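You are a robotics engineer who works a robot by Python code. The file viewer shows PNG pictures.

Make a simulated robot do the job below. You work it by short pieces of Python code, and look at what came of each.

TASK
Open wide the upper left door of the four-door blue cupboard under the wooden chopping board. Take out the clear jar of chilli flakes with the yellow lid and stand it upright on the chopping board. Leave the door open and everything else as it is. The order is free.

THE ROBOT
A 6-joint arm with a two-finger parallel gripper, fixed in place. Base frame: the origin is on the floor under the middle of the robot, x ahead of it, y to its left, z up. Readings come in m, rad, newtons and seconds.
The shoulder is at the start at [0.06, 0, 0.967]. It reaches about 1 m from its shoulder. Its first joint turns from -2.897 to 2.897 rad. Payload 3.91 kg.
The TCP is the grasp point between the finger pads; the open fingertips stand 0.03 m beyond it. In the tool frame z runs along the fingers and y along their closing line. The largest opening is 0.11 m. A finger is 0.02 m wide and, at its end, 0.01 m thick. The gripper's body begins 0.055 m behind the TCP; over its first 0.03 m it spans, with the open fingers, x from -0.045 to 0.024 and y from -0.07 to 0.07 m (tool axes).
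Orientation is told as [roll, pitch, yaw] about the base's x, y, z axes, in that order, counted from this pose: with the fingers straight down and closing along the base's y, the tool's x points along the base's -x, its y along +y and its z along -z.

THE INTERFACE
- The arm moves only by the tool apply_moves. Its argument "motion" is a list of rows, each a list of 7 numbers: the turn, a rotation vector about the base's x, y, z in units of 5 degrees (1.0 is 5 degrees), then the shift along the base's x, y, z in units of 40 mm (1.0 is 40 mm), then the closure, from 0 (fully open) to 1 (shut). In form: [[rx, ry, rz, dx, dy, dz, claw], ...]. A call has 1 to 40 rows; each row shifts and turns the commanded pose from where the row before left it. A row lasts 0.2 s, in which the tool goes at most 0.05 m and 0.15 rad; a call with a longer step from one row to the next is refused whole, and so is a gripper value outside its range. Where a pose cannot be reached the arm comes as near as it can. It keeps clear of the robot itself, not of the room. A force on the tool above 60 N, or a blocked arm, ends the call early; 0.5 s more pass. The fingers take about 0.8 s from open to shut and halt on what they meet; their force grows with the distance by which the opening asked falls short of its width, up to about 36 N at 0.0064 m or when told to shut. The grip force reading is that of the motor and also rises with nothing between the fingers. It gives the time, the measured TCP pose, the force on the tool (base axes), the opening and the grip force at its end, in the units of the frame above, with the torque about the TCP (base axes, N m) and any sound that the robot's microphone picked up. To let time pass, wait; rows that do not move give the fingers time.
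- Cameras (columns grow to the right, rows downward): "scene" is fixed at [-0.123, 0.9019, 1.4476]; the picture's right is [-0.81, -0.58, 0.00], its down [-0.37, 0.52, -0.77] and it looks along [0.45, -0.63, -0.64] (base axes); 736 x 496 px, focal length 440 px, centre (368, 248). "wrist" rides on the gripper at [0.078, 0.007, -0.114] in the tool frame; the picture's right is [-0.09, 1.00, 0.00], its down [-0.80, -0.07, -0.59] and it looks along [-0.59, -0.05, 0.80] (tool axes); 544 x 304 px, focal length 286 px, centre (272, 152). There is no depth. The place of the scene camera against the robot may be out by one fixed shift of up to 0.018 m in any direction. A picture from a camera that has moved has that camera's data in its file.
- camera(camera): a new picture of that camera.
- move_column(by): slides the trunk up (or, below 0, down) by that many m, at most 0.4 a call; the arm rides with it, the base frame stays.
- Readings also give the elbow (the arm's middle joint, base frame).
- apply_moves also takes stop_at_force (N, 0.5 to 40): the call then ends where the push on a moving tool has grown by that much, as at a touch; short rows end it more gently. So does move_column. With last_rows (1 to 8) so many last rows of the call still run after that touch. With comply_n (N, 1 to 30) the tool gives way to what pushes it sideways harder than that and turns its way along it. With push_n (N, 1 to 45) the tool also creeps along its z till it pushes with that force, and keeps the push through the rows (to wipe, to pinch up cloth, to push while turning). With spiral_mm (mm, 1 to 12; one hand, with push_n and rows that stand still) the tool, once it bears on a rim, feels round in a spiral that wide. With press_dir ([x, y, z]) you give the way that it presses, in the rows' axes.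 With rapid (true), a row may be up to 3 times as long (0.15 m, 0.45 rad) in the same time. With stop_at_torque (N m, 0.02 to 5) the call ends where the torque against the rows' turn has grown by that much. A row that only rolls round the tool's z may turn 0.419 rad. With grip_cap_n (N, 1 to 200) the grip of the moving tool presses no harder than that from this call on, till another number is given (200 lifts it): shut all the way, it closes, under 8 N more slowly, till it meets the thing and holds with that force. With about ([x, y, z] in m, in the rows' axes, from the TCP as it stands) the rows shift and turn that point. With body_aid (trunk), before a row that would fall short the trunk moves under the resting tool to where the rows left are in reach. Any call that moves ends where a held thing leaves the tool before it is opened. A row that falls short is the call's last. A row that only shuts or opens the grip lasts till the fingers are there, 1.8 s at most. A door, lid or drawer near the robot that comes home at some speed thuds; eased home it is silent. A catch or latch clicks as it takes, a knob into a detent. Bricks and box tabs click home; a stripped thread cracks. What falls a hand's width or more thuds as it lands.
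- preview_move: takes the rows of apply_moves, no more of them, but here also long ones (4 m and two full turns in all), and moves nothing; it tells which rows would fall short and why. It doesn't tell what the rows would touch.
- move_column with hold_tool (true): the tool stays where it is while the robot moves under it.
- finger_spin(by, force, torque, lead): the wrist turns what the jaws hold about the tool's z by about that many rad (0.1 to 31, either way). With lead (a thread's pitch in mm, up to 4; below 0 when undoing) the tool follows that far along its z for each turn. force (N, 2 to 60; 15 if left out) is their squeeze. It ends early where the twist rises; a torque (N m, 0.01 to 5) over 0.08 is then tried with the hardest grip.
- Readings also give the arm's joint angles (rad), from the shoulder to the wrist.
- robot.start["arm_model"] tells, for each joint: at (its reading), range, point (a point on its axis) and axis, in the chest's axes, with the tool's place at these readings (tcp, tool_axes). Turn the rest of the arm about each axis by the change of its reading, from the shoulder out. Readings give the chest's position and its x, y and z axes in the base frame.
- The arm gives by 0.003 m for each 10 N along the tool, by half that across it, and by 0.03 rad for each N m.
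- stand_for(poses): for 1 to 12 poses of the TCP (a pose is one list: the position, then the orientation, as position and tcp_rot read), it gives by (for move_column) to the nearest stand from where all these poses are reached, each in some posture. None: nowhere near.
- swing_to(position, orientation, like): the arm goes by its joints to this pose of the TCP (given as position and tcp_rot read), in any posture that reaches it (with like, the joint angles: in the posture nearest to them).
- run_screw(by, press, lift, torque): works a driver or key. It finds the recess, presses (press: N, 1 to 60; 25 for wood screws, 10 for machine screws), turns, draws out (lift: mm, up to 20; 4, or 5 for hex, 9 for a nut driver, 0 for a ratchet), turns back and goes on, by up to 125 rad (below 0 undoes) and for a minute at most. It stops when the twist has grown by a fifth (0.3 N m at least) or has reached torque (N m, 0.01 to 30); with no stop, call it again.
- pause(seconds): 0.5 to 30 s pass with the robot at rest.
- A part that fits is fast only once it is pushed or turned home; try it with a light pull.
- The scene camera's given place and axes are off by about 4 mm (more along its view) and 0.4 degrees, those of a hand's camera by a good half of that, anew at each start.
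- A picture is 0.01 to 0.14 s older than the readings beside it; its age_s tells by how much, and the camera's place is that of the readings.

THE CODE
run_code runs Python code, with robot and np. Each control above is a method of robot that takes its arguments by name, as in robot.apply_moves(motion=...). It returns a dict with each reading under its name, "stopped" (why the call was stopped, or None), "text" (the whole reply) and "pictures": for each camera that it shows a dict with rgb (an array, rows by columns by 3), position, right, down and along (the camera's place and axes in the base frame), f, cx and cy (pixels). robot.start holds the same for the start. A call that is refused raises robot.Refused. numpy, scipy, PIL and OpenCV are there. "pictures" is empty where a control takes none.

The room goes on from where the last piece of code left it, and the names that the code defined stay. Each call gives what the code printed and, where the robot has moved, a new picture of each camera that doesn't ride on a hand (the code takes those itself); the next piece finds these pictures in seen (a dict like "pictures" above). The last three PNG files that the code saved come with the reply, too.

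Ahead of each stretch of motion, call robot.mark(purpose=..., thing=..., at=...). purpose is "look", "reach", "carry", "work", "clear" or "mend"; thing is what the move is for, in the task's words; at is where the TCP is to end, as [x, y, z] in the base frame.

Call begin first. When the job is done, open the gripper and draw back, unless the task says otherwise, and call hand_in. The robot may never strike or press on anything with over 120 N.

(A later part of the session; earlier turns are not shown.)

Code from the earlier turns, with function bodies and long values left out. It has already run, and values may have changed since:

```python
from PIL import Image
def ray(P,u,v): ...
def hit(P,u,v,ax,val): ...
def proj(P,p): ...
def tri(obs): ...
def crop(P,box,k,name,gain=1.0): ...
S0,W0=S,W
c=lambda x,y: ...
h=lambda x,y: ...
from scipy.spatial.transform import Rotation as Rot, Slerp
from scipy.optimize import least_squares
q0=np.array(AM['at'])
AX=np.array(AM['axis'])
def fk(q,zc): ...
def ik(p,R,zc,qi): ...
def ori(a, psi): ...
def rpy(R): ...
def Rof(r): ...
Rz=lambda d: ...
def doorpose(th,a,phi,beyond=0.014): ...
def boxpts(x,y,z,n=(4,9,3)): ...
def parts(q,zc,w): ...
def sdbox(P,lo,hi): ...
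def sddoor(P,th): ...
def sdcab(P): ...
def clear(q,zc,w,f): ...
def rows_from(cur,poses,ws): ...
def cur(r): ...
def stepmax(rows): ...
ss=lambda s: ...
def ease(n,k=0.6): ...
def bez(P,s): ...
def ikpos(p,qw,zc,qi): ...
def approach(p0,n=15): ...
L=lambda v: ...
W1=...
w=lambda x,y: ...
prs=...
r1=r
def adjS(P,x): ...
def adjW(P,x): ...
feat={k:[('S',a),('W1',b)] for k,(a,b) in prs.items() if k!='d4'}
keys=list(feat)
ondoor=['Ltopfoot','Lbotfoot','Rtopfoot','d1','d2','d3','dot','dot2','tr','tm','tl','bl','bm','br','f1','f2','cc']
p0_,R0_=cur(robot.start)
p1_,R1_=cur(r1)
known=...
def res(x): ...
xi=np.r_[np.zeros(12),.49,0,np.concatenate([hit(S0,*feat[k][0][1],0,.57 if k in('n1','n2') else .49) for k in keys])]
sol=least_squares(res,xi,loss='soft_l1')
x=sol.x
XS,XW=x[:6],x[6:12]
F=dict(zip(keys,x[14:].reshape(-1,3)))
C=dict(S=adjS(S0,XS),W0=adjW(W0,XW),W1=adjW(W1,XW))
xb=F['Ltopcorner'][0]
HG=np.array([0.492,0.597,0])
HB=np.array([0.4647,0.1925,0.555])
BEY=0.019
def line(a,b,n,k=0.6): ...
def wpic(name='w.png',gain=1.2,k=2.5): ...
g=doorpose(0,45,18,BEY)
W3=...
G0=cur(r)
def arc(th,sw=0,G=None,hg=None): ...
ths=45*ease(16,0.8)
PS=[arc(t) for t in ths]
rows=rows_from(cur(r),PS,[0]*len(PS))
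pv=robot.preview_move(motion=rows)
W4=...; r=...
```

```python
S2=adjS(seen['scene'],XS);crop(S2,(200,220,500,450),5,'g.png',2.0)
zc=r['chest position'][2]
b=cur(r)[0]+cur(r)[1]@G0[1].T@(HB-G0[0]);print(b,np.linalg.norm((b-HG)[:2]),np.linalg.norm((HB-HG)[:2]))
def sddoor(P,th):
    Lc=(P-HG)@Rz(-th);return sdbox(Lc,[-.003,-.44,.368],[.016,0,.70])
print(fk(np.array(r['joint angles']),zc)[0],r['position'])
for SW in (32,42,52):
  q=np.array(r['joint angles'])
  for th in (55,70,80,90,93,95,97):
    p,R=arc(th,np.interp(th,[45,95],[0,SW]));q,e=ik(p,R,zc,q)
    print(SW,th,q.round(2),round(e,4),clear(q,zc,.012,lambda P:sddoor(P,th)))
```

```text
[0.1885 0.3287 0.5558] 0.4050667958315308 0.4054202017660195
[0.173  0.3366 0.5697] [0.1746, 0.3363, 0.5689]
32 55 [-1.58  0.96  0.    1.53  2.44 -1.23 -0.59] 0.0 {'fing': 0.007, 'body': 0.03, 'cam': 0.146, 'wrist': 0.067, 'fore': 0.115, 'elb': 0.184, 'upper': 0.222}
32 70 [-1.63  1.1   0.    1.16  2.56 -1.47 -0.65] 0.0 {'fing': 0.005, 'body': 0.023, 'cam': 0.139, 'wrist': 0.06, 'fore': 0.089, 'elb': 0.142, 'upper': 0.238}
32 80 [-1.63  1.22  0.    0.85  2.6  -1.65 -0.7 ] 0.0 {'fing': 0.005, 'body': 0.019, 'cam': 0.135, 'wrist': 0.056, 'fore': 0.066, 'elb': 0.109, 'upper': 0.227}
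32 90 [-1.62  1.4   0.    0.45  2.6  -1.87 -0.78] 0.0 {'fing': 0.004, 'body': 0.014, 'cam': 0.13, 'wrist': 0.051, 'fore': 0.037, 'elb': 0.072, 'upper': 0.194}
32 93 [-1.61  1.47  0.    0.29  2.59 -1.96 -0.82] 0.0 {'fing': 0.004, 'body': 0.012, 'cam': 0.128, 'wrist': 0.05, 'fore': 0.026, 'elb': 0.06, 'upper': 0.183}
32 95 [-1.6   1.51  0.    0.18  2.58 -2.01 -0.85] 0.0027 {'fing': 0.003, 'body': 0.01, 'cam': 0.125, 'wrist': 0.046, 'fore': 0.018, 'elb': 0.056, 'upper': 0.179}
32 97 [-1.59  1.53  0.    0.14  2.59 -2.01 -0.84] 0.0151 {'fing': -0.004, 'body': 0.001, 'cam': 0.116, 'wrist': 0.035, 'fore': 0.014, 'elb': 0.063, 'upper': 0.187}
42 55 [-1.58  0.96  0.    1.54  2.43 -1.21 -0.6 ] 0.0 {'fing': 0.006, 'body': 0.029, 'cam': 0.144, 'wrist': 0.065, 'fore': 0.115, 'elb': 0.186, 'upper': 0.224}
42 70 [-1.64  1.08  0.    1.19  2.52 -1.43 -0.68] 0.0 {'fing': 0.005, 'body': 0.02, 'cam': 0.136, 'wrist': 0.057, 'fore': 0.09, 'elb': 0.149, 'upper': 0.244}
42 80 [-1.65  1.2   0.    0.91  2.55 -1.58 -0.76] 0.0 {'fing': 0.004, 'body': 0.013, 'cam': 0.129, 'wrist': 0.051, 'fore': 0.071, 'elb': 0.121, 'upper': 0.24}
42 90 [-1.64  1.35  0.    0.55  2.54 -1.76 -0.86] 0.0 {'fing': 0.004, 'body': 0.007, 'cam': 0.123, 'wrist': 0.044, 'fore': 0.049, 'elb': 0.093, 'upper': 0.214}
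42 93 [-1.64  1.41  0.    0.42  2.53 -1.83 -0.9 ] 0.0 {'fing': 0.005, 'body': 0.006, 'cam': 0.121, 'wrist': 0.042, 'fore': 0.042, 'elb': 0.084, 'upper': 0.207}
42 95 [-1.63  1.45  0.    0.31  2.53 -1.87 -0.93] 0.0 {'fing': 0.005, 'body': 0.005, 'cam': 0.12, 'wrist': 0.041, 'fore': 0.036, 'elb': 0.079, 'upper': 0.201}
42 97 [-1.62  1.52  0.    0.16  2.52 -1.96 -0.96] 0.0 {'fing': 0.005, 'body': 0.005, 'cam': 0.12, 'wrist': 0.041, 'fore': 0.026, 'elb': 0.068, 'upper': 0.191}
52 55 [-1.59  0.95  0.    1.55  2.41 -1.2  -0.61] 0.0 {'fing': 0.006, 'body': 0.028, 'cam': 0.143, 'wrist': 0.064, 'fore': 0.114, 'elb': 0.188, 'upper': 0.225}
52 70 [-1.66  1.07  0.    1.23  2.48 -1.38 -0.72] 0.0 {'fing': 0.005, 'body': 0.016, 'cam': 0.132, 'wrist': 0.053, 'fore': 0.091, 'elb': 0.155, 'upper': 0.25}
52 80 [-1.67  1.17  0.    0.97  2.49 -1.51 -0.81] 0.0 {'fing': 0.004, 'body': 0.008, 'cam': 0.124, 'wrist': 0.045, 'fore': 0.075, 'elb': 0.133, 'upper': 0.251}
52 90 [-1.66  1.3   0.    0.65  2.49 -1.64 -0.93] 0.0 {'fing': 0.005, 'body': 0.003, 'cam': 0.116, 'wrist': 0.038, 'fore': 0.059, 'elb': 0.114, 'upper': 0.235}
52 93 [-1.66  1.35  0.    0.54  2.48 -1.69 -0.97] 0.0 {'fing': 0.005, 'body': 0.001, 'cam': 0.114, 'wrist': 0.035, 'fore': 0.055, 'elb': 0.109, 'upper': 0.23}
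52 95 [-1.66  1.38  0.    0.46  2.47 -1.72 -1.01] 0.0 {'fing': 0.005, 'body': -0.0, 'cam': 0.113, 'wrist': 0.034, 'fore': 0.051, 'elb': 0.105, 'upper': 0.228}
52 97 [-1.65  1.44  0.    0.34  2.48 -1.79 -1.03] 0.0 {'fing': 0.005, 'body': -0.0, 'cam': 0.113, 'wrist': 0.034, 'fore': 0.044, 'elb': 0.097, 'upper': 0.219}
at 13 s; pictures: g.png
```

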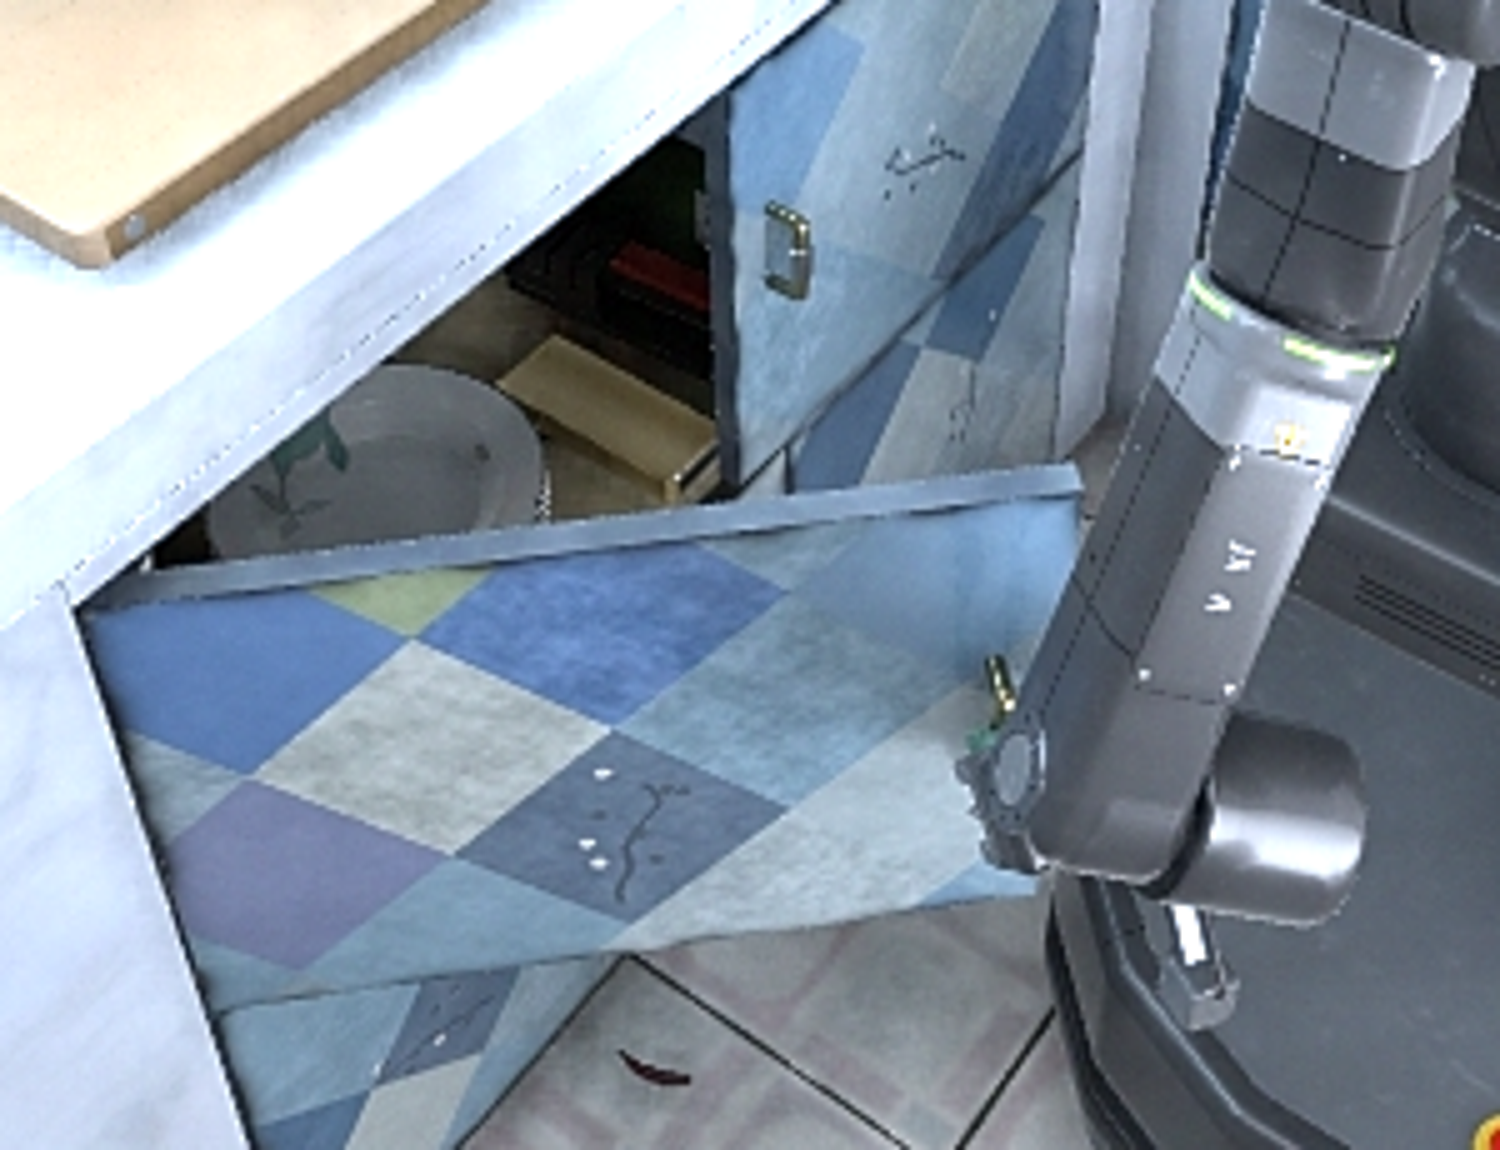

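```python
def parts(q,zc,w):
    p,R,pts=fk(q,zc);T=lambda a:a@R.T+p
    seg=lambda a,b,n=14:np.linspace(a,b,n)
    Rr=np.eye(3)
    for i in (0,1,3): Rr=Rr@Rot.from_rotvec(AX[i]*(q[i]-q0[i])).as_matrix()
    ax=Rr@AX[4];fe=pts[4]+ax*((pts[5]-pts[4])@ax)
    return dict(fing=(T(np.r_[boxpts((-.01,.01),(w/2,w/2+.01),(0,.03),(2,2,4)),boxpts((-.01,.01),(-w/2-.01,-w/2),(0,.03),(2,2,4)),boxpts((-.01,.01),(w/2,w/2+.016),(-.055,.008),(2,2,6)),boxpts((-.01,.01),(-w/2-.016,-w/2),(-.055,.008),(2,2,6))]),0),
      body=(T(boxpts((-.045,.024),(-.07,.07),(-.11,-.055),(4,21,4))),0),cam=(T(np.array([[.085,.007,-.125]])),.028),
      wrist=(np.r_[seg(pts[5],p-.12*R[:,2],5),seg(pts[5],fe,3)],.045),fore=(seg(pts[4],fe),.045),elb=(seg(pts[3],pts[4],4),.06),upper=(seg(pts[1],pts[3]),.06))
o3=[(1234,263),(1229,102),(1209,50),(1224,161),(1238,367),(971,91),(1137,31),(1127,187)]
o4=[(1230,261),(1226,100),(1206,48),(1221,160),(1234,364),(968,91),(1135,30),(1124,185)]
Pd=[hit(W3,*w(*o),0,.4893) for o in o3]+[hit(W3,*w(674,182),0,.4647),hit(W3,*w(689,435),0,.4647)]
o4+=[(673,182),(690,435)]
def f(x):
    hg=np.array([x[0],x[1],0]);return np.concatenate([proj(W4,hg+Rz(-x[2])@(P-hg)+[0,0,x[3]])-w(*o) for P,o in zip(Pd,o4)])
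so=least_squares(f,[.49,.597,45,0]);print(so.x,so.fun)
print([hit(S2,200+a/5,220+b_/5,2,.70) for a,b_ in[(1082,494),(1074,463),(88,608)]])
for SW in (39,):
  q=np.array(r['joint angles'])
  for th in (55,70,80,90,93,95):
    p,R=arc(th,np.interp(th,[45,93],[0,SW]));q,e=ik(p,R,zc,q)
    print(SW,th,q.round(2),round(e,4),clear(q,zc,.012,lambda P:sddoor(P,th)))
```

```text
[ 0.4933  0.5955 45.0476 -0.0013] [ 0.0697 -0.0706 -0.1389  0.0008 -0.0394  0.0006 -0.1903 -0.3879 -0.0602  0.1593  0.3983 -0.423  -0.2808 -0.3151  0.0369  0.1574  0.3055  0.459
 -0.1885  0.1411]
[array([0.1809, 0.2915, 0.7   ]), array([0.1934, 0.2776, 0.7   ]), array([0.4868, 0.5941, 0.7   ])]
39 55 [-1.58  0.96  0.    1.54  2.43 -1.21 -0.6 ] 0.0 {'fing': 0.006, 'body': 0.029, 'cam': 0.15, 'wrist': 0.07, 'fore': 0.119, 'elb': 0.185, 'upper': 0.223}
39 70 [-1.64  1.08  0.    1.19  2.53 -1.43 -0.68] 0.0 {'fing': 0.005, 'body': 0.02, 'cam': 0.141, 'wrist': 0.062, 'fore': 0.094, 'elb': 0.148, 'upper': 0.244}
39 80 [-1.65  1.2   0.    0.9   2.55 -1.59 -0.75] 0.0 {'fing': 0.004, 'body': 0.014, 'cam': 0.135, 'wrist': 0.056, 'fore': 0.074, 'elb': 0.119, 'upper': 0.238}
39 90 [-1.64  1.35  0.    0.54  2.55 -1.78 -0.85] 0.0 {'fing': 0.004, 'body': 0.008, 'cam': 0.129, 'wrist': 0.05, 'fore': 0.049, 'elb': 0.09, 'upper': 0.211}
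39 93 [-1.63  1.41  0.    0.4   2.54 -1.84 -0.89] 0.0 {'fing': 0.004, 'body': 0.007, 'cam': 0.127, 'wrist': 0.048, 'fore': 0.04, 'elb': 0.081, 'upper': 0.203}
39 95 [-1.62  1.47  0.    0.27  2.54 -1.92 -0.91] 0.0 {'fing': 0.004, 'body': 0.007, 'cam': 0.127, 'wrist': 0.048, 'fore': 0.032, 'elb': 0.071, 'upper': 0.194}
at 13 s; pictures: none, as the robot has not moved
```

```python
HG=np.array([.4931,.5955,0])
swv=lambda t:np.interp(t,[45,88,94],[0,36,41])
ths=45+42*ease(15,0.7)
PS=[arc(t,swv(t)) for t in ths];PS=[(p+[0,0,.0008],R) for p,R in PS]
rows=rows_from(cur(r),PS,[0]*len(PS));print(stepmax(rows))
pv=robot.preview_move(motion=rows+rows_from(PS[-1],[arc(t,swv(t)) for t in(90,92,94)],[0]*3));print(pv['text'])
if 'every row' in pv['text']:
    robot.mark(purpose='work',thing='upper left cupboard door',at=L(arc(94,41)[0]))
    r=robot.apply_moves(motion=rows);print(r['text']);print(PS[-1][0],rpy(PS[-1][1]))
    W5=wpic()
```

```text
(np.float64(0.010727488106542256), np.float64(0.02672198548666574))
every row is in reach
clock: 16.7
position: [0.0741, 0.6137, 0.5693]
tcp_rot: [-0.003, -0.79, -0.594]
ft_force: [-1.3, -1.0, 1.6]
torque: [-0.03, -0.04, -0.16]
gripper_width: 0.0096
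finger_force: 35.8
joint angles: [-1.646, 1.295, 0.0, 0.668, 2.546, -1.71, -0.82]
elbow: [0.0296, 0.3975, 0.9314]
joints allow a turn about the tool's z of: [3.84, -2.094]
trunk travel left (down, up): [-0.182, 0.358]
chest position: [-0.0006, 0.0021, 0.7666]
chest axes: [[1.0, 0.0002, 0.0009], [-0.0002, 1.0, -0.0026], [-0.0009, 0.0026, 1.0]]
[0.0763 0.612  0.569 ] [-0.004  -0.786  -0.5897]
at 17 s; pictures: scene, w.png
```

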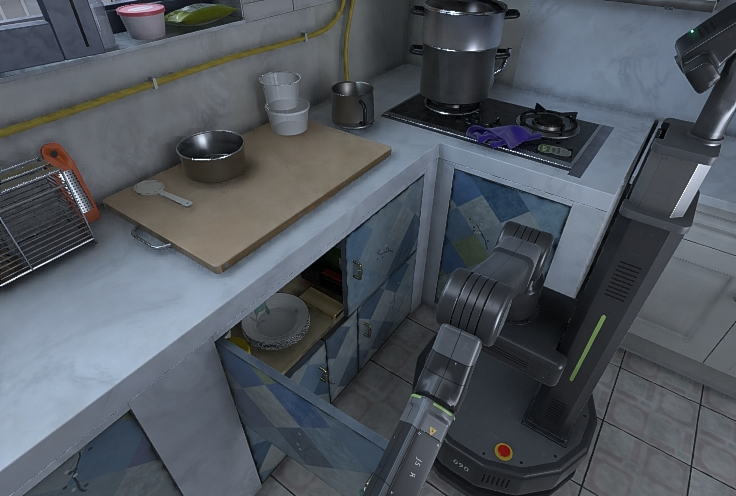

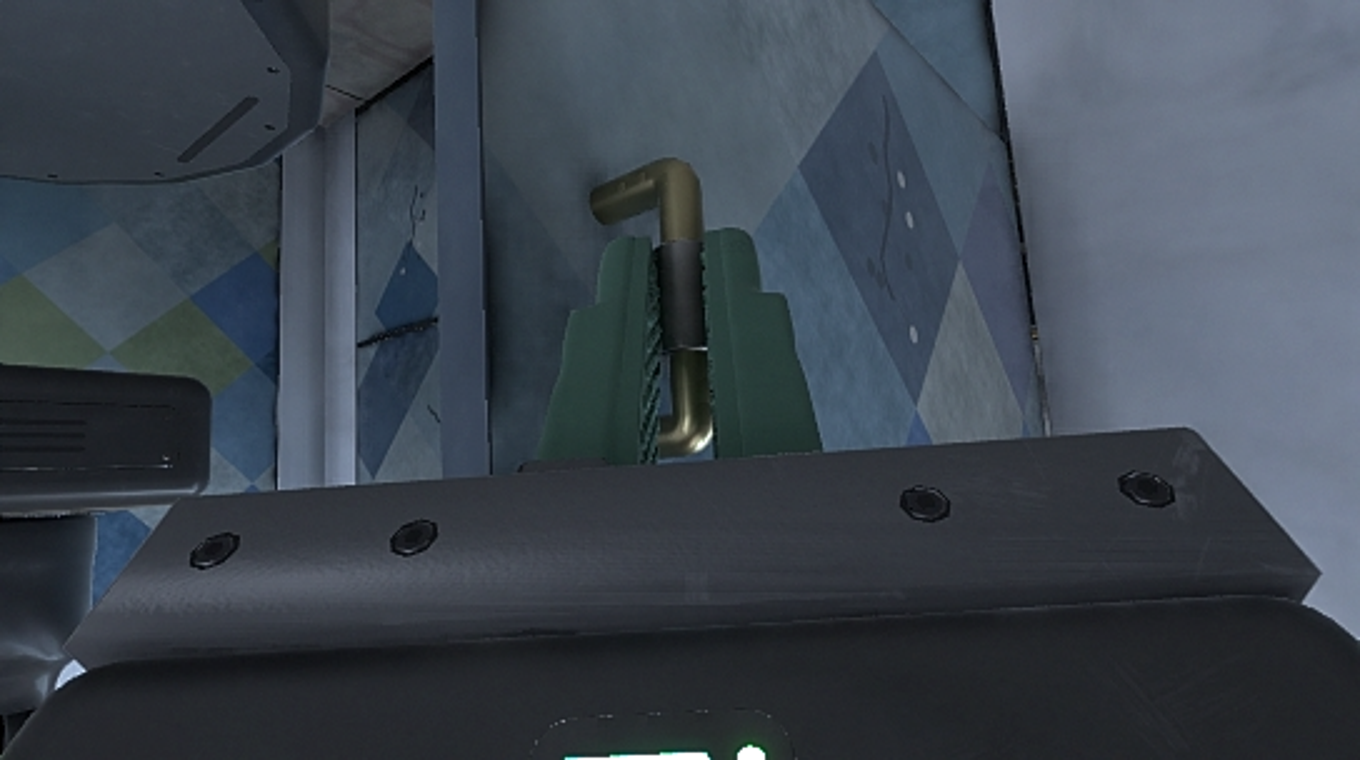

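```python
S3=adjS(seen['scene'],XS);crop(S3,(200,260,360,400),8,'g.png',2.5)
for z in (.42,.45,.48,.5,.52,.55):print(z,hit(S3,238,345,2,z))
G87=cur(r);d87=G87[0]-arc(87,swv(87))[0];print(d87)
def A2(t):p,R=arc(t,swv(t));return p+d87,R
for TH in (93,94,95):
  pe,Re=A2(TH);q=np.array(r['joint angles']);print(TH,pe,np.degrees(rpy(Re)))
  for dp,dpsi in [((0,0,0),0),((.001,.002,0),0),((-.011,.009,.003),2),((-.025,.014,.005),6),((-.045,.012,.008),12),((-.07,0,.01),18),((-.085,-.03,.01),24),((-.085,-.07,.01),30)]:
    q,e=ik(pe+dp,Rz(dpsi)@Re,zc,q);print(dp,q.round(2),round(e,4),clear(q,zc,.024,lambda P:sddoor(P,TH)))
```

```text
0.42 [0.6557 0.4527 0.42  ]
0.45 [0.6331 0.4658 0.45  ]
0.48 [0.6106 0.4789 0.48  ]
0.5 [0.5956 0.4876 0.5   ]
0.52 [0.5806 0.4964 0.52  ]
0.55 [0.558  0.5095 0.55  ]
[-0.0022  0.0017  0.0011]
93 [0.0772 0.6561 0.5693] [ -0.2292 -45.0345 -34.7852]
(0, 0, 0) [-1.63  1.41  0.    0.41  2.53 -1.83 -0.9 ] 0.0 {'fing': 0.002, 'body': 0.008, 'cam': 0.129, 'wrist': 0.05, 'fore': 0.043, 'elb': 0.083, 'upper': 0.204}
(0.001, 0.002, 0) [-1.63  1.41  0.    0.39  2.53 -1.84 -0.91] 0.0 {'fing': 0.004, 'body': 0.008, 'cam': 0.13, 'wrist': 0.052, 'fore': 0.042, 'elb': 0.081, 'upper': 0.202}
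(-0.011, 0.009, 0.003) [-1.65  1.42  0.    0.36  2.52 -1.85 -0.94] 0.0 {'fing': 0.011, 'body': 0.02, 'cam': 0.141, 'wrist': 0.062, 'fore': 0.049, 'elb': 0.08, 'upper': 0.2}
(-0.025, 0.014, 0.005) [-1.68  1.42  0.    0.36  2.5  -1.83 -0.97] 0.0 {'fing': 0.016, 'body': 0.032, 'cam': 0.152, 'wrist': 0.073, 'fore': 0.061, 'elb': 0.087, 'upper': 0.204}
(-0.045, 0.012, 0.008) [-1.72  1.38  0.    0.43  2.48 -1.76 -1.  ] 0.0 {'fing': 0.016, 'body': 0.045, 'cam': 0.163, 'wrist': 0.083, 'fore': 0.081, 'elb': 0.108, 'upper': 0.221}
(-0.07, 0, 0.01) [-1.77  1.33  0.    0.54  2.47 -1.68 -1.01] 0.0 {'fing': 0.027, 'body': 0.062, 'cam': 0.177, 'wrist': 0.096, 'fore': 0.106, 'elb': 0.138, 'upper': 0.247}
(-0.085, -0.03, 0.01) [-1.81  1.25  0.    0.74  2.44 -1.56 -0.99] 0.0 {'fing': 0.033, 'body': 0.068, 'cam': 0.182, 'wrist': 0.101, 'fore': 0.125, 'elb': 0.177, 'upper': 0.287}
(-0.085, -0.07, 0.01) [-1.83  1.15  0.    0.96  2.41 -1.42 -0.96] 0.0 {'fing': 0.031, 'body': 0.065, 'cam': 0.18, 'wrist': 0.1, 'fore': 0.131, 'elb': 0.217, 'upper': 0.328}
94 [0.0782 0.6631 0.5693] [ -0.2292 -45.0345 -34.9518]
(0, 0, 0) [-1.63  1.43  0.    0.36  2.53 -1.86 -0.92] 0.0 {'fing': 0.002, 'body': 0.007, 'cam': 0.128, 'wrist': 0.05, 'fore': 0.04, 'elb': 0.08, 'upper': 0.202}
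(0.001, 0.002, 0) [-1.63  1.44  0.    0.34  2.53 -1.86 -0.93] 0.0 {'fing': 0.004, 'body': 0.008, 'cam': 0.129, 'wrist': 0.051, 'fore': 0.039, 'elb': 0.078, 'upper': 0.2}
(-0.011, 0.009, 0.003) [-1.65  1.45  0.    0.31  2.52 -1.87 -0.95] 0.0 {'fing': 0.011, 'body': 0.02, 'cam': 0.141, 'wrist': 0.062, 'fore': 0.046, 'elb': 0.077, 'upper': 0.197}
(-0.025, 0.014, 0.005) [-1.68  1.44  0.    0.31  2.5  -1.85 -0.99] 0.0 {'fing': 0.016, 'body': 0.031, 'cam': 0.152, 'wrist': 0.072, 'fore': 0.058, 'elb': 0.084, 'upper': 0.201}
(-0.045, 0.012, 0.008) [-1.72  1.4   0.    0.38  2.48 -1.78 -1.02] 0.0 {'fing': 0.015, 'body': 0.045, 'cam': 0.163, 'wrist': 0.082, 'fore': 0.079, 'elb': 0.106, 'upper': 0.219}
(-0.07, 0, 0.01) [-1.76  1.35  0.    0.5   2.46 -1.7  -1.03] 0.0 {'fing': 0.026, 'body': 0.061, 'cam': 0.176, 'wrist': 0.095, 'fore': 0.104, 'elb': 0.136, 'upper': 0.246}
(-0.085, -0.03, 0.01) [-1.8   1.26  0.    0.7   2.44 -1.57 -1.  ] 0.0 {'fing': 0.033, 'body': 0.068, 'cam': 0.181, 'wrist': 0.101, 'fore': 0.124, 'elb': 0.176, 'upper': 0.285}
(-0.085, -0.07, 0.01) [-1.83  1.16  0.    0.93  2.41 -1.43 -0.97] 0.0 {'fing': 0.03, 'body': 0.065, 'cam': 0.179, 'wrist': 0.1, 'fore': 0.13, 'elb': 0.217, 'upper': 0.328}
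95 [0.0794 0.6703 0.5693] [ -0.2292 -45.0345 -35.9518]
(0, 0, 0) [-1.63  1.46  0.    0.29  2.53 -1.89 -0.93] 0.0 {'fing': 0.002, 'body': 0.007, 'cam': 0.128, 'wrist': 0.05, 'fore': 0.036, 'elb': 0.074, 'upper': 0.197}
(0.001, 0.002, 0) [-1.63  1.47  0.    0.28  2.53 -1.9  -0.94] 0.0 {'fing': 0.004, 'body': 0.008, 'cam': 0.129, 'wrist': 0.051, 'fore': 0.035, 'elb': 0.072, 'upper': 0.195}
(-0.011, 0.009, 0.003) [-1.65  1.48  0.    0.24  2.51 -1.91 -0.97] 0.0 {'fing': 0.01, 'body': 0.02, 'cam': 0.141, 'wrist': 0.062, 'fore': 0.041, 'elb': 0.071, 'upper': 0.192}
(-0.025, 0.014, 0.005) [-1.67  1.47  0.    0.24  2.5  -1.89 -1.  ] 0.0 {'fing': 0.015, 'body': 0.032, 'cam': 0.151, 'wrist': 0.072, 'fore': 0.053, 'elb': 0.078, 'upper': 0.196}
(-0.045, 0.012, 0.008) [-1.71  1.43  0.    0.32  2.48 -1.82 -1.03] 0.0 {'fing': 0.014, 'body': 0.045, 'cam': 0.162, 'wrist': 0.082, 'fore': 0.075, 'elb': 0.1, 'upper': 0.214}
(-0.07, 0, 0.01) [-1.76  1.37  0.    0.45  2.46 -1.73 -1.04] 0.0 {'fing': 0.026, 'body': 0.061, 'cam': 0.176, 'wrist': 0.095, 'fore': 0.101, 'elb': 0.132, 'upper': 0.241}
(-0.085, -0.03, 0.01) [-1.8   1.28  0.    0.66  2.45 -1.6  -1.01] 0.0 {'fing': 0.032, 'body': 0.067, 'cam': 0.181, 'wrist': 0.1, 'fore': 0.121, 'elb': 0.173, 'upper': 0.282}
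(-0.085, -0.07, 0.01) [-1.82  1.18  0.    0.89  2.41 -1.45 -0.98] 0.0 {'fing': 0.029, 'body': 0.064, 'cam': 0.178, 'wrist': 0.099, 'fore': 0.128, 'elb': 0.214, 'upper': 0.326}
at 17 s; pictures: g.png
```

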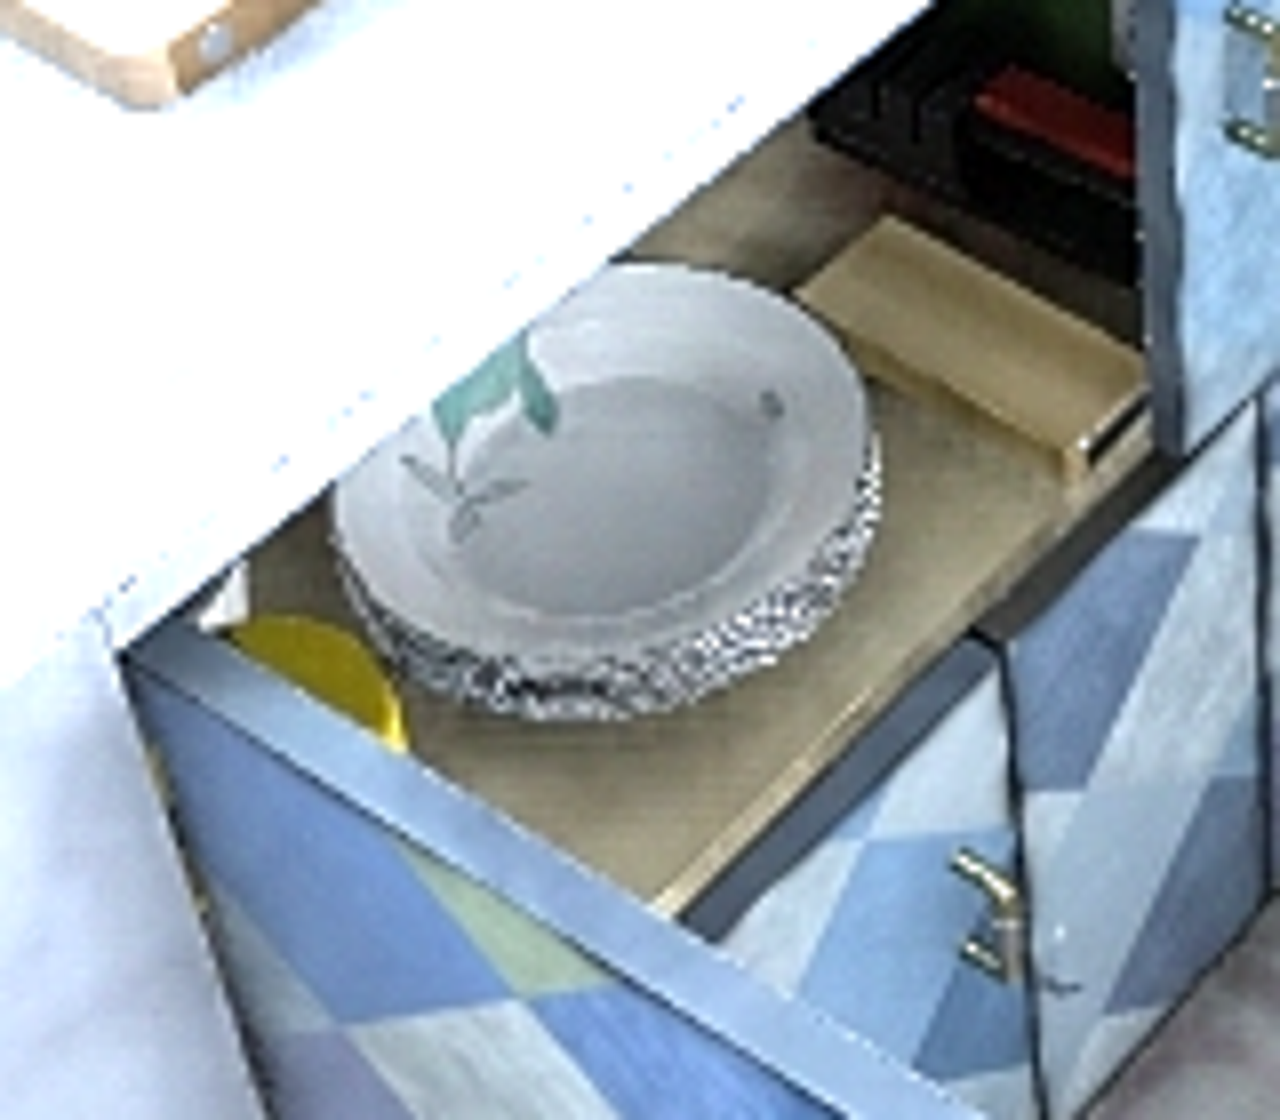

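```python
swv=lambda t:np.interp(t,[45,88,95],[0,36,42])
PS=[A2(t) for t in(89,91,93,95)]
rows=rows_from(G87,PS,[0]*4)
pv=robot.preview_move(motion=rows);print(pv['text'])
if 'every row' in pv['text']:
    robot.mark(purpose='work',thing='upper left cupboard door',at=L(PS[-1][0]))
    r=robot.apply_moves(motion=rows,stop_at_force=8);print(r['text']);print(PS[-1][0],rpy(PS[-1][1]))
    W6=wpic()
```

```text
every row is in reach
clock: 19.3
position: [0.0792, 0.6696, 0.5693]
tcp_rot: [-0.004, -0.787, -0.613]
ft_force: [-0.5, -0.8, 2.5]
torque: [0.01, -0.05, -0.11]
gripper_width: 0.0096
finger_force: 35.7
joint angles: [-1.63, 1.442, 0.0, 0.325, 2.527, -1.871, -0.93]
elbow: [0.0349, 0.42, 0.8717]
joints allow a turn about the tool's z of: [3.84, -1.92]
trunk travel left (down, up): [-0.182, 0.358]
chest position: [-0.0005, 0.0022, 0.7666]
chest axes: [[1.0, 0.0, 0.0008], [0.0, 1.0, -0.0027], [-0.0008, 0.0027, 1.0]]
[0.0792 0.6701 0.5693] [-0.004 -0.786 -0.61 ]
at 19 s; pictures: scene, w.png
```

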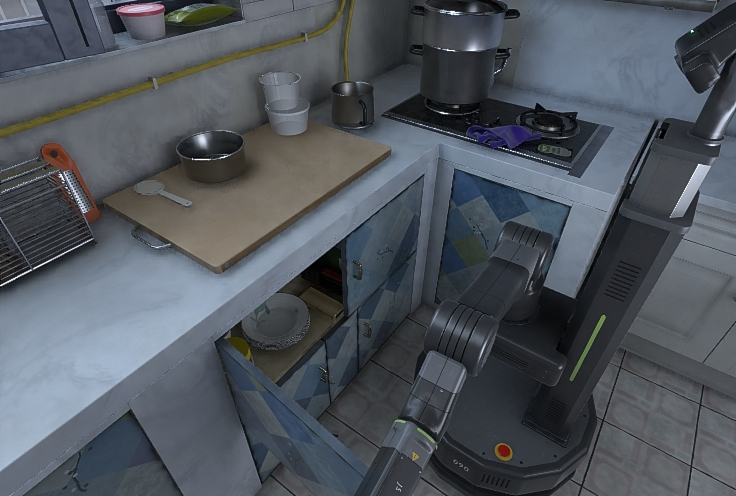

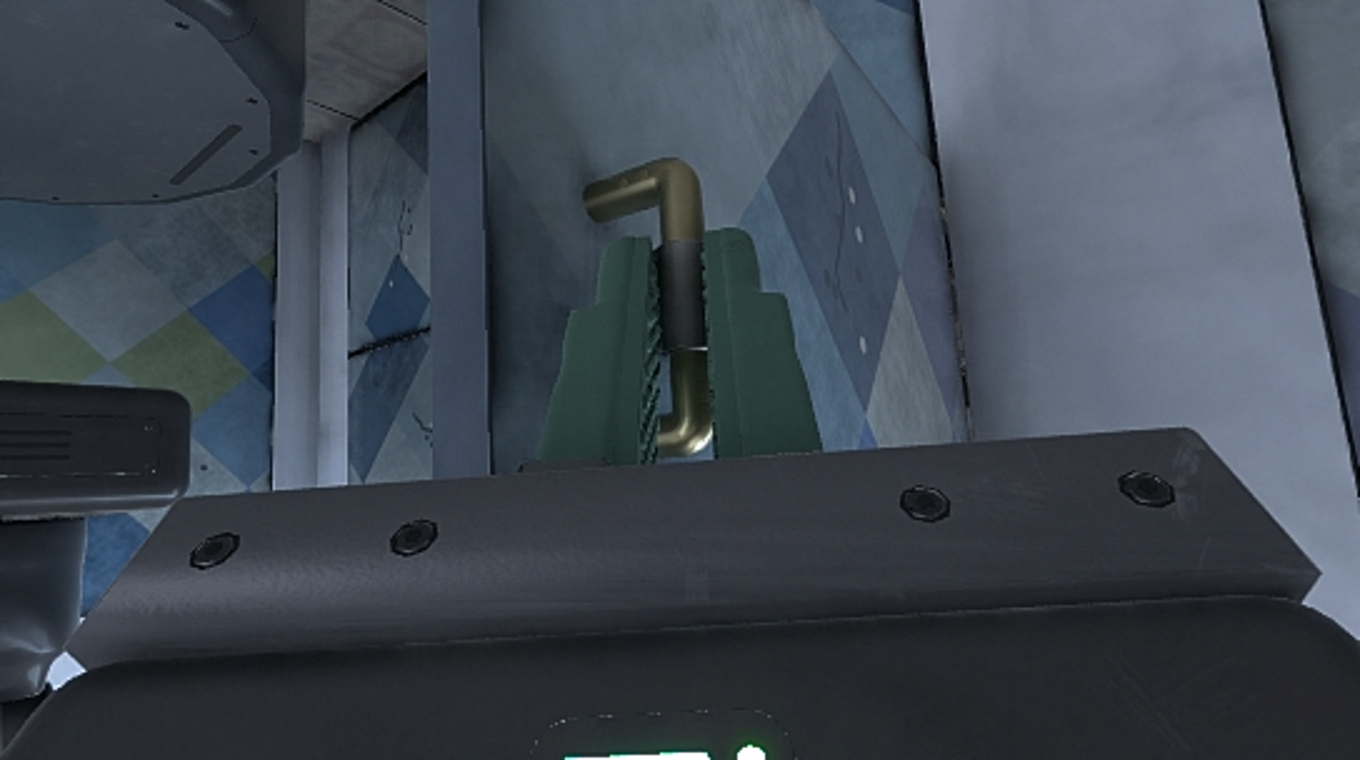

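```python
from scipy.interpolate import CubicSpline, PchipInterpolator
def spline(keys,n,k=0.6,wrot=0.15):
    K=np.array(keys,float) # x,y,z,a,psi,w
    d=np.r_[0,np.cumsum(np.linalg.norm(np.diff(K[:,:3],axis=0),axis=1)+wrot*np.radians(np.linalg.norm(np.diff(K[:,3:5],axis=0),axis=1)))]
    V=PchipInterpolator(d/d[-1],K)(np.clip(ease(n,k),0,1))
    return [(v[:3],ori(v[3],v[4])) for v in V],V[:,5]
def sdroom(P,th=95):
    return np.min([sddoor(P,th),sdbox(P,[.489,-.4,.70],[1.1,1.5,.778]),sdbox(P,[.489,.597,0],[1.1,1.5,.75]),sdbox(P,[.489,-.4,0],[1.1,.6,.38]),sdbox(P,[.489,-.4,0],[.51,.155,.75]),sdbox(P,[.568,-.2,.77],[1.05,.5,.803])],axis=0)
def check(PS,ws,q=None,f=sdroom):
    q=np.array(r['joint angles']) if q is None else q
    for (p,R),w_ in zip(PS,ws):
        q,e=ik(p,R,zc,q);cl=clear(q,zc,w_,f);k=min(cl,key=cl.get)
        print(p.round(3),np.degrees(rpy(R)).round(0),round(w_,3),q.round(2),round(e,4),k,cl[k],'fore',cl['fore'])
    return q
pe,Re=cur(r)
PA=[(pe,Re)]+[(pe+dp,Rz(dpsi)@Re) for dp,dpsi in[((-.006,.005,.002),1),((-.016,.012,.004),3),((-.030,.016,.006),8)]]
rowsA=rows_from(cur(r),PA,[.02]*4);q=check(PA,[.02]*4)
pa=PA[-1][0]
keysB=[[*pa,45,-27.1,.02],[.008,.668,.58,45,-17,.02],[-.008,.60,.58,45,-5,.02],[.03,.51,.58,45,8,.03],[.19,.42,.565,47,22,.08],[.42,.39,.53,50,30,.11]]
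PB,wB=spline(keysB,22);q=check(PB,wB,q)
rowsB=rows_from(PA[-1],PB,wB);print(stepmax(rowsB));print(robot.preview_move(motion=rowsA+rowsB)['text'])
```

```text
[0.079 0.67  0.569] [ -0. -45. -35.] 0.02 [-1.63  1.45  0.    0.31  2.52 -1.88 -0.94] 0.0 fing 0.003 fore 0.037
[0.073 0.675 0.571] [ -0. -45. -34.] 0.02 [-1.64  1.46  0.    0.28  2.52 -1.89 -0.95] 0.0 fing 0.008 fore 0.041
[0.063 0.682 0.573] [ -0. -45. -32.] 0.02 [-1.66  1.48  0.    0.24  2.51 -1.9  -0.99] 0.0 fing 0.015 fore 0.046
[0.049 0.686 0.575] [ -0. -45. -27.] 0.02 [-1.69  1.46  0.    0.27  2.48 -1.86 -1.03] 0.0 fing 0.019 fore 0.06
[0.037 0.683 0.577] [ -0. -45. -25.] 0.02 [-1.71  1.44  0.    0.31  2.48 -1.82 -1.03] 0.0 fing 0.017 fore 0.072
[0.022 0.678 0.579] [  0. -45. -21.] 0.02 [-1.73  1.41  0.    0.37  2.47 -1.78 -1.03] 0.0 fing 0.019 fore 0.087
[0.009 0.67  0.58 ] [  0. -45. -18.] 0.02 [-1.76  1.37  0.    0.46  2.46 -1.72 -1.04] 0.0 fing 0.025 fore 0.102
[0.002 0.655 0.58 ] [ -0. -45. -14.] 0.02 [-1.78  1.31  0.    0.58  2.45 -1.64 -1.03] 0.0 fing 0.028 fore 0.114
[-0.005  0.63   0.58 ] [  0. -45.  -9.] 0.02 [-1.81  1.24  0.    0.74  2.43 -1.54 -1.01] 0.0 fing 0.03 fore 0.124
[-0.008  0.601  0.58 ] [  0. -45.  -5.] 0.02 [-1.83  1.17  0.    0.9   2.41 -1.44 -0.98] 0.0 fing 0.031 fore 0.131
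[-0.003  0.572  0.58 ] [  0. -45.  -1.] 0.021 [-1.84  1.11  0.    1.05  2.37 -1.34 -0.96] 0.0 fing 0.038 fore 0.13
[0.01  0.541 0.58 ] [  0. -45.   4.] 0.025 [-1.84  1.04  0.    1.21  2.32 -1.23 -0.94] 0.0 fing 0.055 fore 0.126
[0.028 0.513 0.58 ] [  0. -45.   8.] 0.029 [-1.83  0.99  0.    1.35  2.26 -1.13 -0.91] 0.0 body 0.056 fore 0.126
[0.05  0.489 0.579] [  0. -45.  11.] 0.036 [-1.81  0.94  0.    1.46  2.18 -1.05 -0.89] 0.0 body 0.066 fore 0.127
[0.081 0.466 0.577] [ -0. -45.  14.] 0.047 [-1.77  0.91  0.    1.57  2.08 -0.96 -0.85] 0.0 body 0.085 fore 0.129
[0.117 0.446 0.573] [ -0. -46.  17.] 0.06 [-1.71  0.89  0.    1.67  1.96 -0.87 -0.79] 0.0 body 0.104 fore 0.135
[0.155 0.43  0.569] [ -0. -47.  20.] 0.072 [-1.65  0.88  0.    1.74  1.81 -0.8  -0.73] 0.0 body 0.118 fore 0.144
[0.192 0.42  0.565] [ -0. -47.  22.] 0.08 [-1.57  0.89  0.    1.78  1.67 -0.75 -0.67] 0.0 fing 0.128 fore 0.154
[0.227 0.412 0.561] [  0. -47.  24.] 0.087 [-1.5   0.9   0.    1.81  1.52 -0.71 -0.61] 0.0 fing 0.129 fore 0.161
[0.261 0.405 0.556] [ -0. -48.  25.] 0.093 [-1.42  0.91  0.    1.83  1.38 -0.68 -0.54] 0.0 fing 0.131 fore 0.167
[0.295 0.4   0.551] [  0. -48.  27.] 0.098 [-1.34  0.93  0.    1.83  1.23 -0.65 -0.48] 0.0 fing 0.131 fore 0.173
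[0.327 0.395 0.546] [  0. -49.  28.] 0.102 [-1.27  0.96  0.    1.83  1.11 -0.64 -0.43] 0.0 fing 0.131 fore 0.177
[0.356 0.393 0.541] [ -0. -49.  29.] 0.105 [-1.2   0.98  0.    1.81  1.   -0.62 -0.39] 0.0 fing 0.13 fore 0.18
[0.382 0.391 0.537] [  0. -49.  29.] 0.107 [-1.15  1.    0.    1.79  0.91 -0.61 -0.37] 0.0 body 0.126 fore 0.182
[0.403 0.39  0.533] [  0. -50.  30.] 0.109 [-1.1   1.01  0.    1.77  0.85 -0.59 -0.35] 0.0 body 0.113 fore 0.182
[0.42 0.39 0.53] [ -0. -50.  30.] 0.11 [-1.06  1.03  0.    1.75  0.8  -0.58 -0.35] 0.0 body 0.104 fore 0.179
(np.float64(0.07672860493834137), np.float64(0.04147045285679286))
every row is in reach
at 19 s; pictures: scene
```

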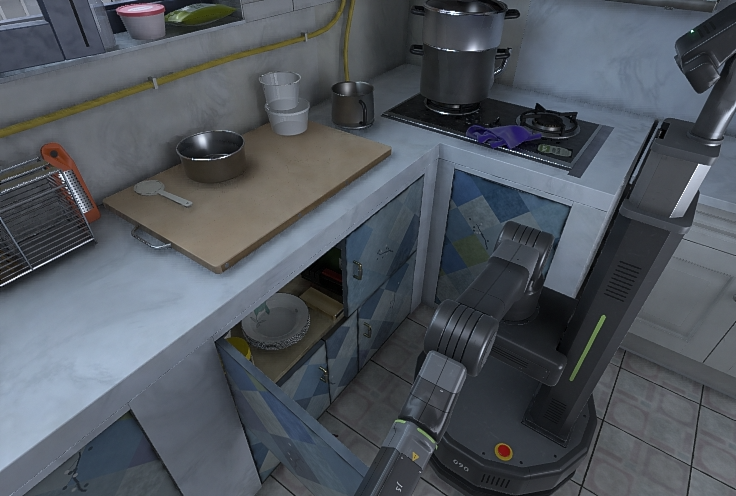

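```python
robot.mark(purpose='clear',thing='handle of the upper left cupboard door',at=L(PA[-1][0]))
r=robot.apply_moves(motion=rowsA);print(r['text'])
W7=wpic()
```

```text
clock: 21.6
position: [0.0509, 0.6868, 0.5746]
tcp_rot: [-0.002, -0.782, -0.469]
ft_force: [-0.1, 0.7, -0.3]
torque: [0.01, 0.02, -0.01]
gripper_width: 0.0196
finger_force: 0.1
joint angles: [-1.684, 1.447, 0.0, 0.288, 2.489, -1.843, -1.021]
elbow: [0.015, 0.4177, 0.8733]
joints allow a turn about the tool's z of: [4.014, -1.92]
trunk travel left (down, up): [-0.182, 0.358]
chest position: [-0.0005, 0.0023, 0.7665]
chest axes: [[1.0, 0.0, 0.0008], [0.0, 1.0, -0.0029], [-0.0008, 0.0029, 1.0]]
at 22 s; pictures: scene, w.png
```

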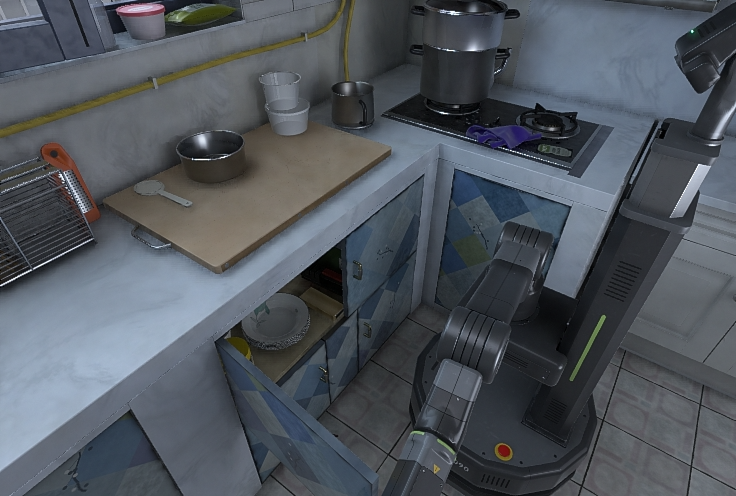

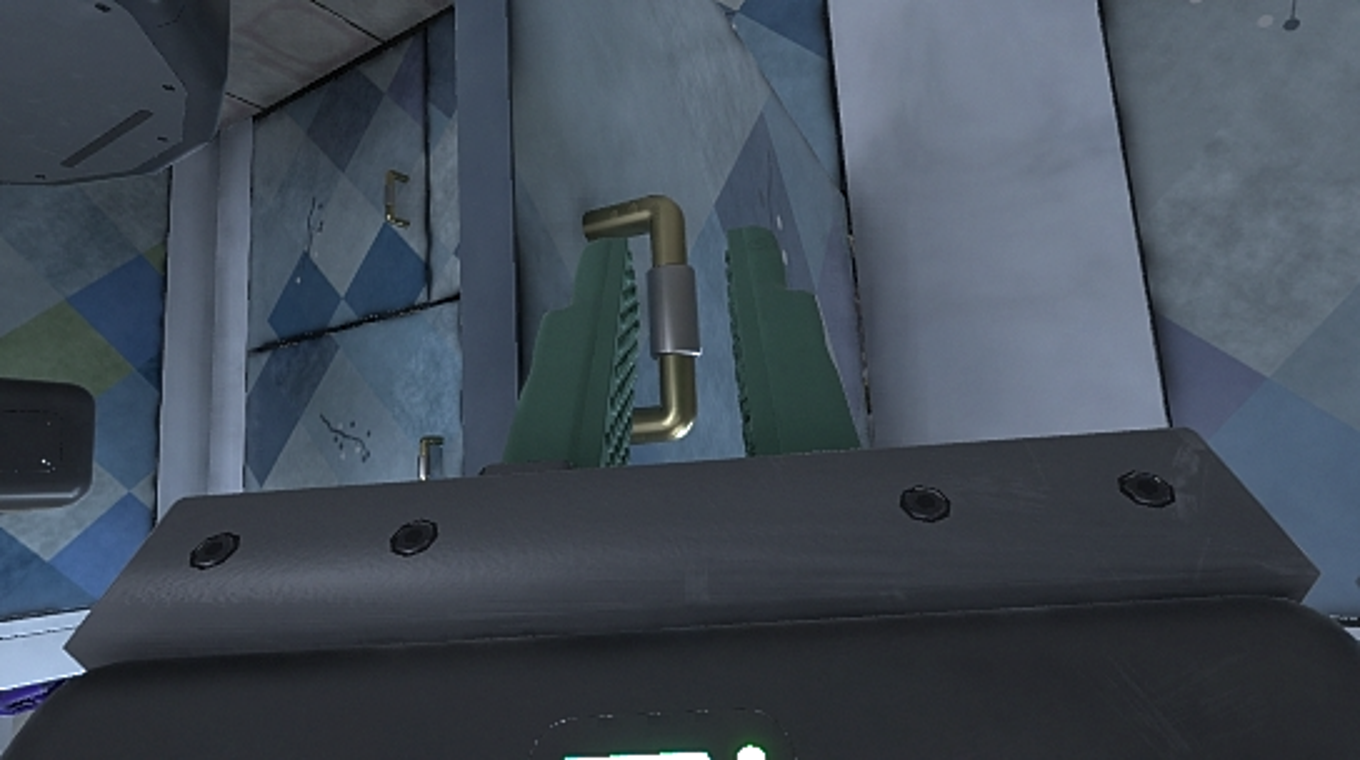

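```python
robot.mark(purpose='reach',thing='clear jar of chilli flakes with the yellow lid',at=[0.595,0.49,0.46])
r=robot.apply_moves(motion=rowsB);print(r['text'])
W8=wpic(gain=1.5)
```

```text
clock: 27.1
position: [0.4201, 0.3902, 0.5282]
tcp_rot: [-0.004, -0.864, 0.528]
ft_force: [0.7, 0.5, -0.7]
torque: [-0.04, -0.02, -0.01]
gripper_width: 0.1084
finger_force: 0.0
joint angles: [-1.061, 1.025, 0.0, 1.747, 0.799, -0.572, -0.347]
elbow: [0.2259, 0.2977, 1.0316]
joints allow a turn about the tool's z of: [3.316, -2.618]
trunk travel left (down, up): [-0.182, 0.358]
chest position: [0.0008, 0.0021, 0.7659]
chest axes: [[1.0, 0.0, -0.0005], [0.0, 1.0, -0.0017], [0.0005, 0.0017, 1.0]]
at 27 s; pictures: scene, w.png
```

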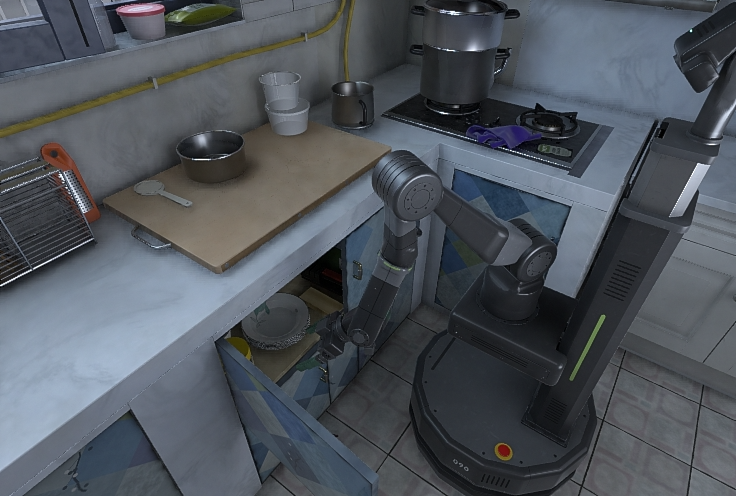

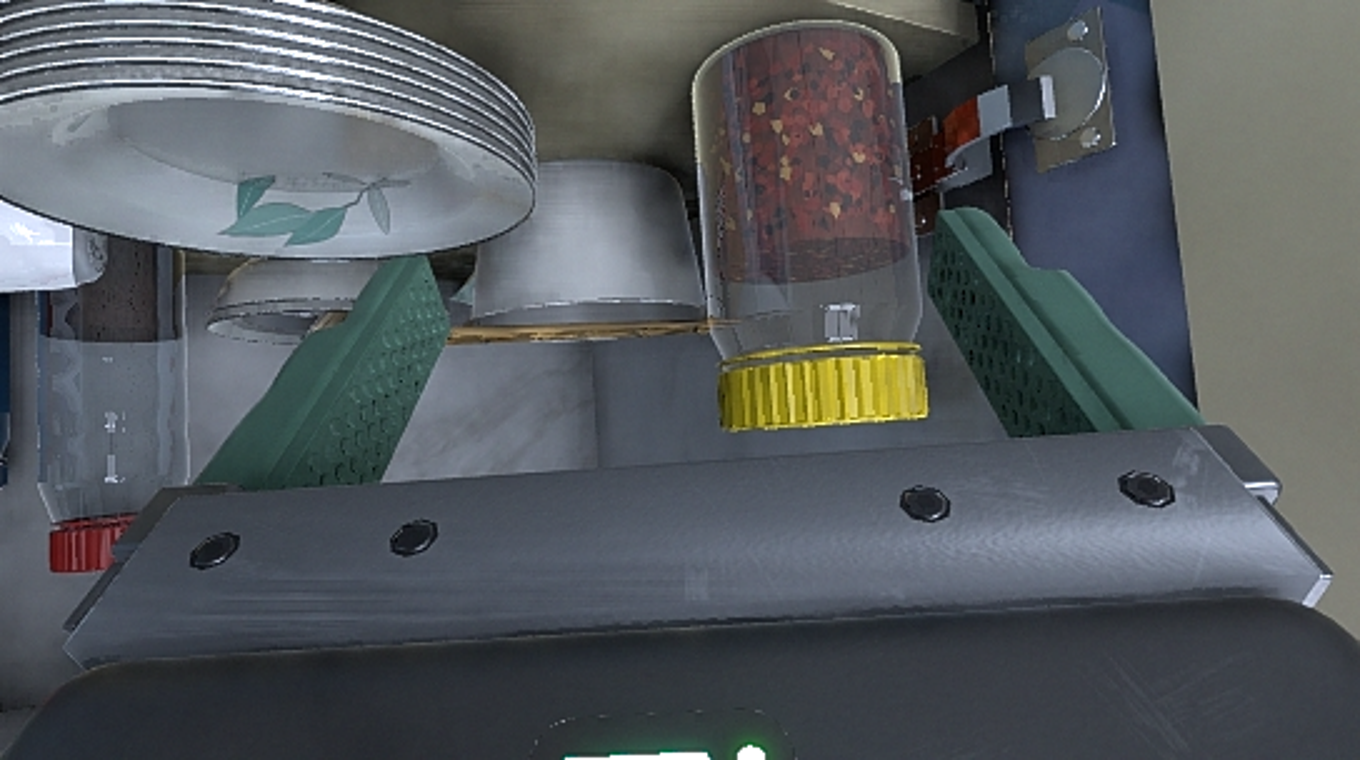

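```python
import cv2
S4=adjS(seen['scene'],XS)
print(W8['position'])
def circ(cx,cy,z,rad,n=360):
    t=np.linspace(0,2*np.pi,n);return np.stack([cx+rad*np.cos(t),cy+rad*np.sin(t),np.full(n,z)],1)
def projn(P,X):
    q=X-P['position'];z=q@P['along'];return np.stack([P['cx']+P['f']*(q@P['right'])/z,P['cy']+P['f']*(q@P['down'])/z],1)
def raydist(P,uv,cx,cy):
    o,d=ray(P,*uv);d2=d[:2]/np.linalg.norm(d[:2]);v=np.array([cx,cy])-o[:2];return abs(d2[0]*v[1]-d2[1]*v[0])
def rayz(P,uv,cx,cy,rad):
    o,d=ray(P,*uv);n=np.linalg.norm(d[:2]);d2=d[:2]/n;v=np.array([cx,cy])-o[:2];t=v@d2-np.sqrt(max(rad**2-raydist(P,uv,cx,cy)**2,0));return o[2]+t*d[2]/n
sc=lambda x,y:(200+x/8,260+y/8)
spts=[sc(235,630),sc(280,613),sc(330,622),sc(372,660),sc(390,705)]
def f(x):
    cx,cy,zt,rl=x
    o=[raydist(W8,w(719,410),cx,cy)-rl,raydist(W8,w(929,400),cx,cy)-rl,rayz(W8,w(824,424),cx,cy,rl)-zt]
    o+=[0.4*(np.linalg.norm(hit(S3,*uv,2,zt)[:2]-[cx,cy])-rl) for uv in spts]
    return o
so=least_squares(f,[.57,.5,.53,.04]);print(so.x,so.fun);cx,cy,zt,rl=so.x
rb=(raydist(W8,w(701,250),cx,cy)+raydist(W8,w(917,250),cx,cy))/2;print('body r',rb,raydist(W8,w(693,90),cx,cy),raydist(W8,w(902,70),cx,cy))
print('lid bottom',rayz(W8,w(822,356),cx,cy,rl),'base',rayz(W8,w(800,20),cx,cy,rb-.004),'fill',rayz(W8,w(815,240),cx,cy,rb-.003),'shoulder',rayz(W8,w(705,325),cx,cy,rb))
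# plates
wp=[w(536,185),w(480,243),w(350,258),w(200,250),w(60,225),w(100,88),w(250,85),w(400,110),w(500,150)]
sp=[sc(333,530),sc(400,625),sc(560,660),sc(740,610),sc(850,510),sc(855,390),sc(760,285),sc(640,262)]
def f2(x): return [np.linalg.norm(hit(W8,*uv,2,x[2])[:2]-x[:2])-x[3] for uv in wp]+[np.linalg.norm(hit(S3,*uv,2,x[2])[:2]-x[:2])-x[3] for uv in sp]
s2=least_squares(f2,[.62,.35,.45,.11]);print('plates',s2.x,s2.fun.round(3))
print('hinge bits',[hit(W8,*w(*uv),1,yy) for uv,yy in[((1075,90),.578),((1045,95),.57),((1000,110),.565),((960,130),.57),((925,160),.58)]])
im=cv2.resize(np.clip(S4['rgb']*2.2,0,255).astype(np.uint8)[280:400,200:340],None,fx=8,fy=8,interpolation=cv2.INTER_CUBIC)
for X_ in (circ(cx,cy,zt,rl),circ(*s2.x)): cv2.polylines(im,[((projn(S4,X_)-[200,280])*8).astype(np.int32)],True,(255,0,0),1)
Image.fromarray(im).save('g.png')
```

```text
[0.2992 0.3276 0.5457]
[0.5601 0.5334 0.5475 0.0461] [ 0.0007  0.0001  0.0005 -0.0018  0.0003  0.0003 -0.0006 -0.0004]
body r 0.04835824863240443 0.048484903059782286 0.047253527547521934
lid bottom 0.5213195838354104 base 0.3831859839798635 fill 0.4747669531028216 shoulder 0.49924739226491416
plates [0.6343 0.3218 0.4393 0.1019] [ 0.001 -0.001 -0.002  0.001  0.007 -0.002  0.002  0.004  0.003 -0.002  0.    -0.002 -0.003 -0.    -0.004 -0.001 -0.002]
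hinge bits [array([0.4562, 0.578 , 0.4326]), array([0.4625, 0.57  , 0.4328]), array([0.4779, 0.565 , 0.4325]), array([0.5013, 0.57  , 0.4301]), array([0.5303, 0.58  , 0.431 ])]
at 27 s; pictures: g.png
```

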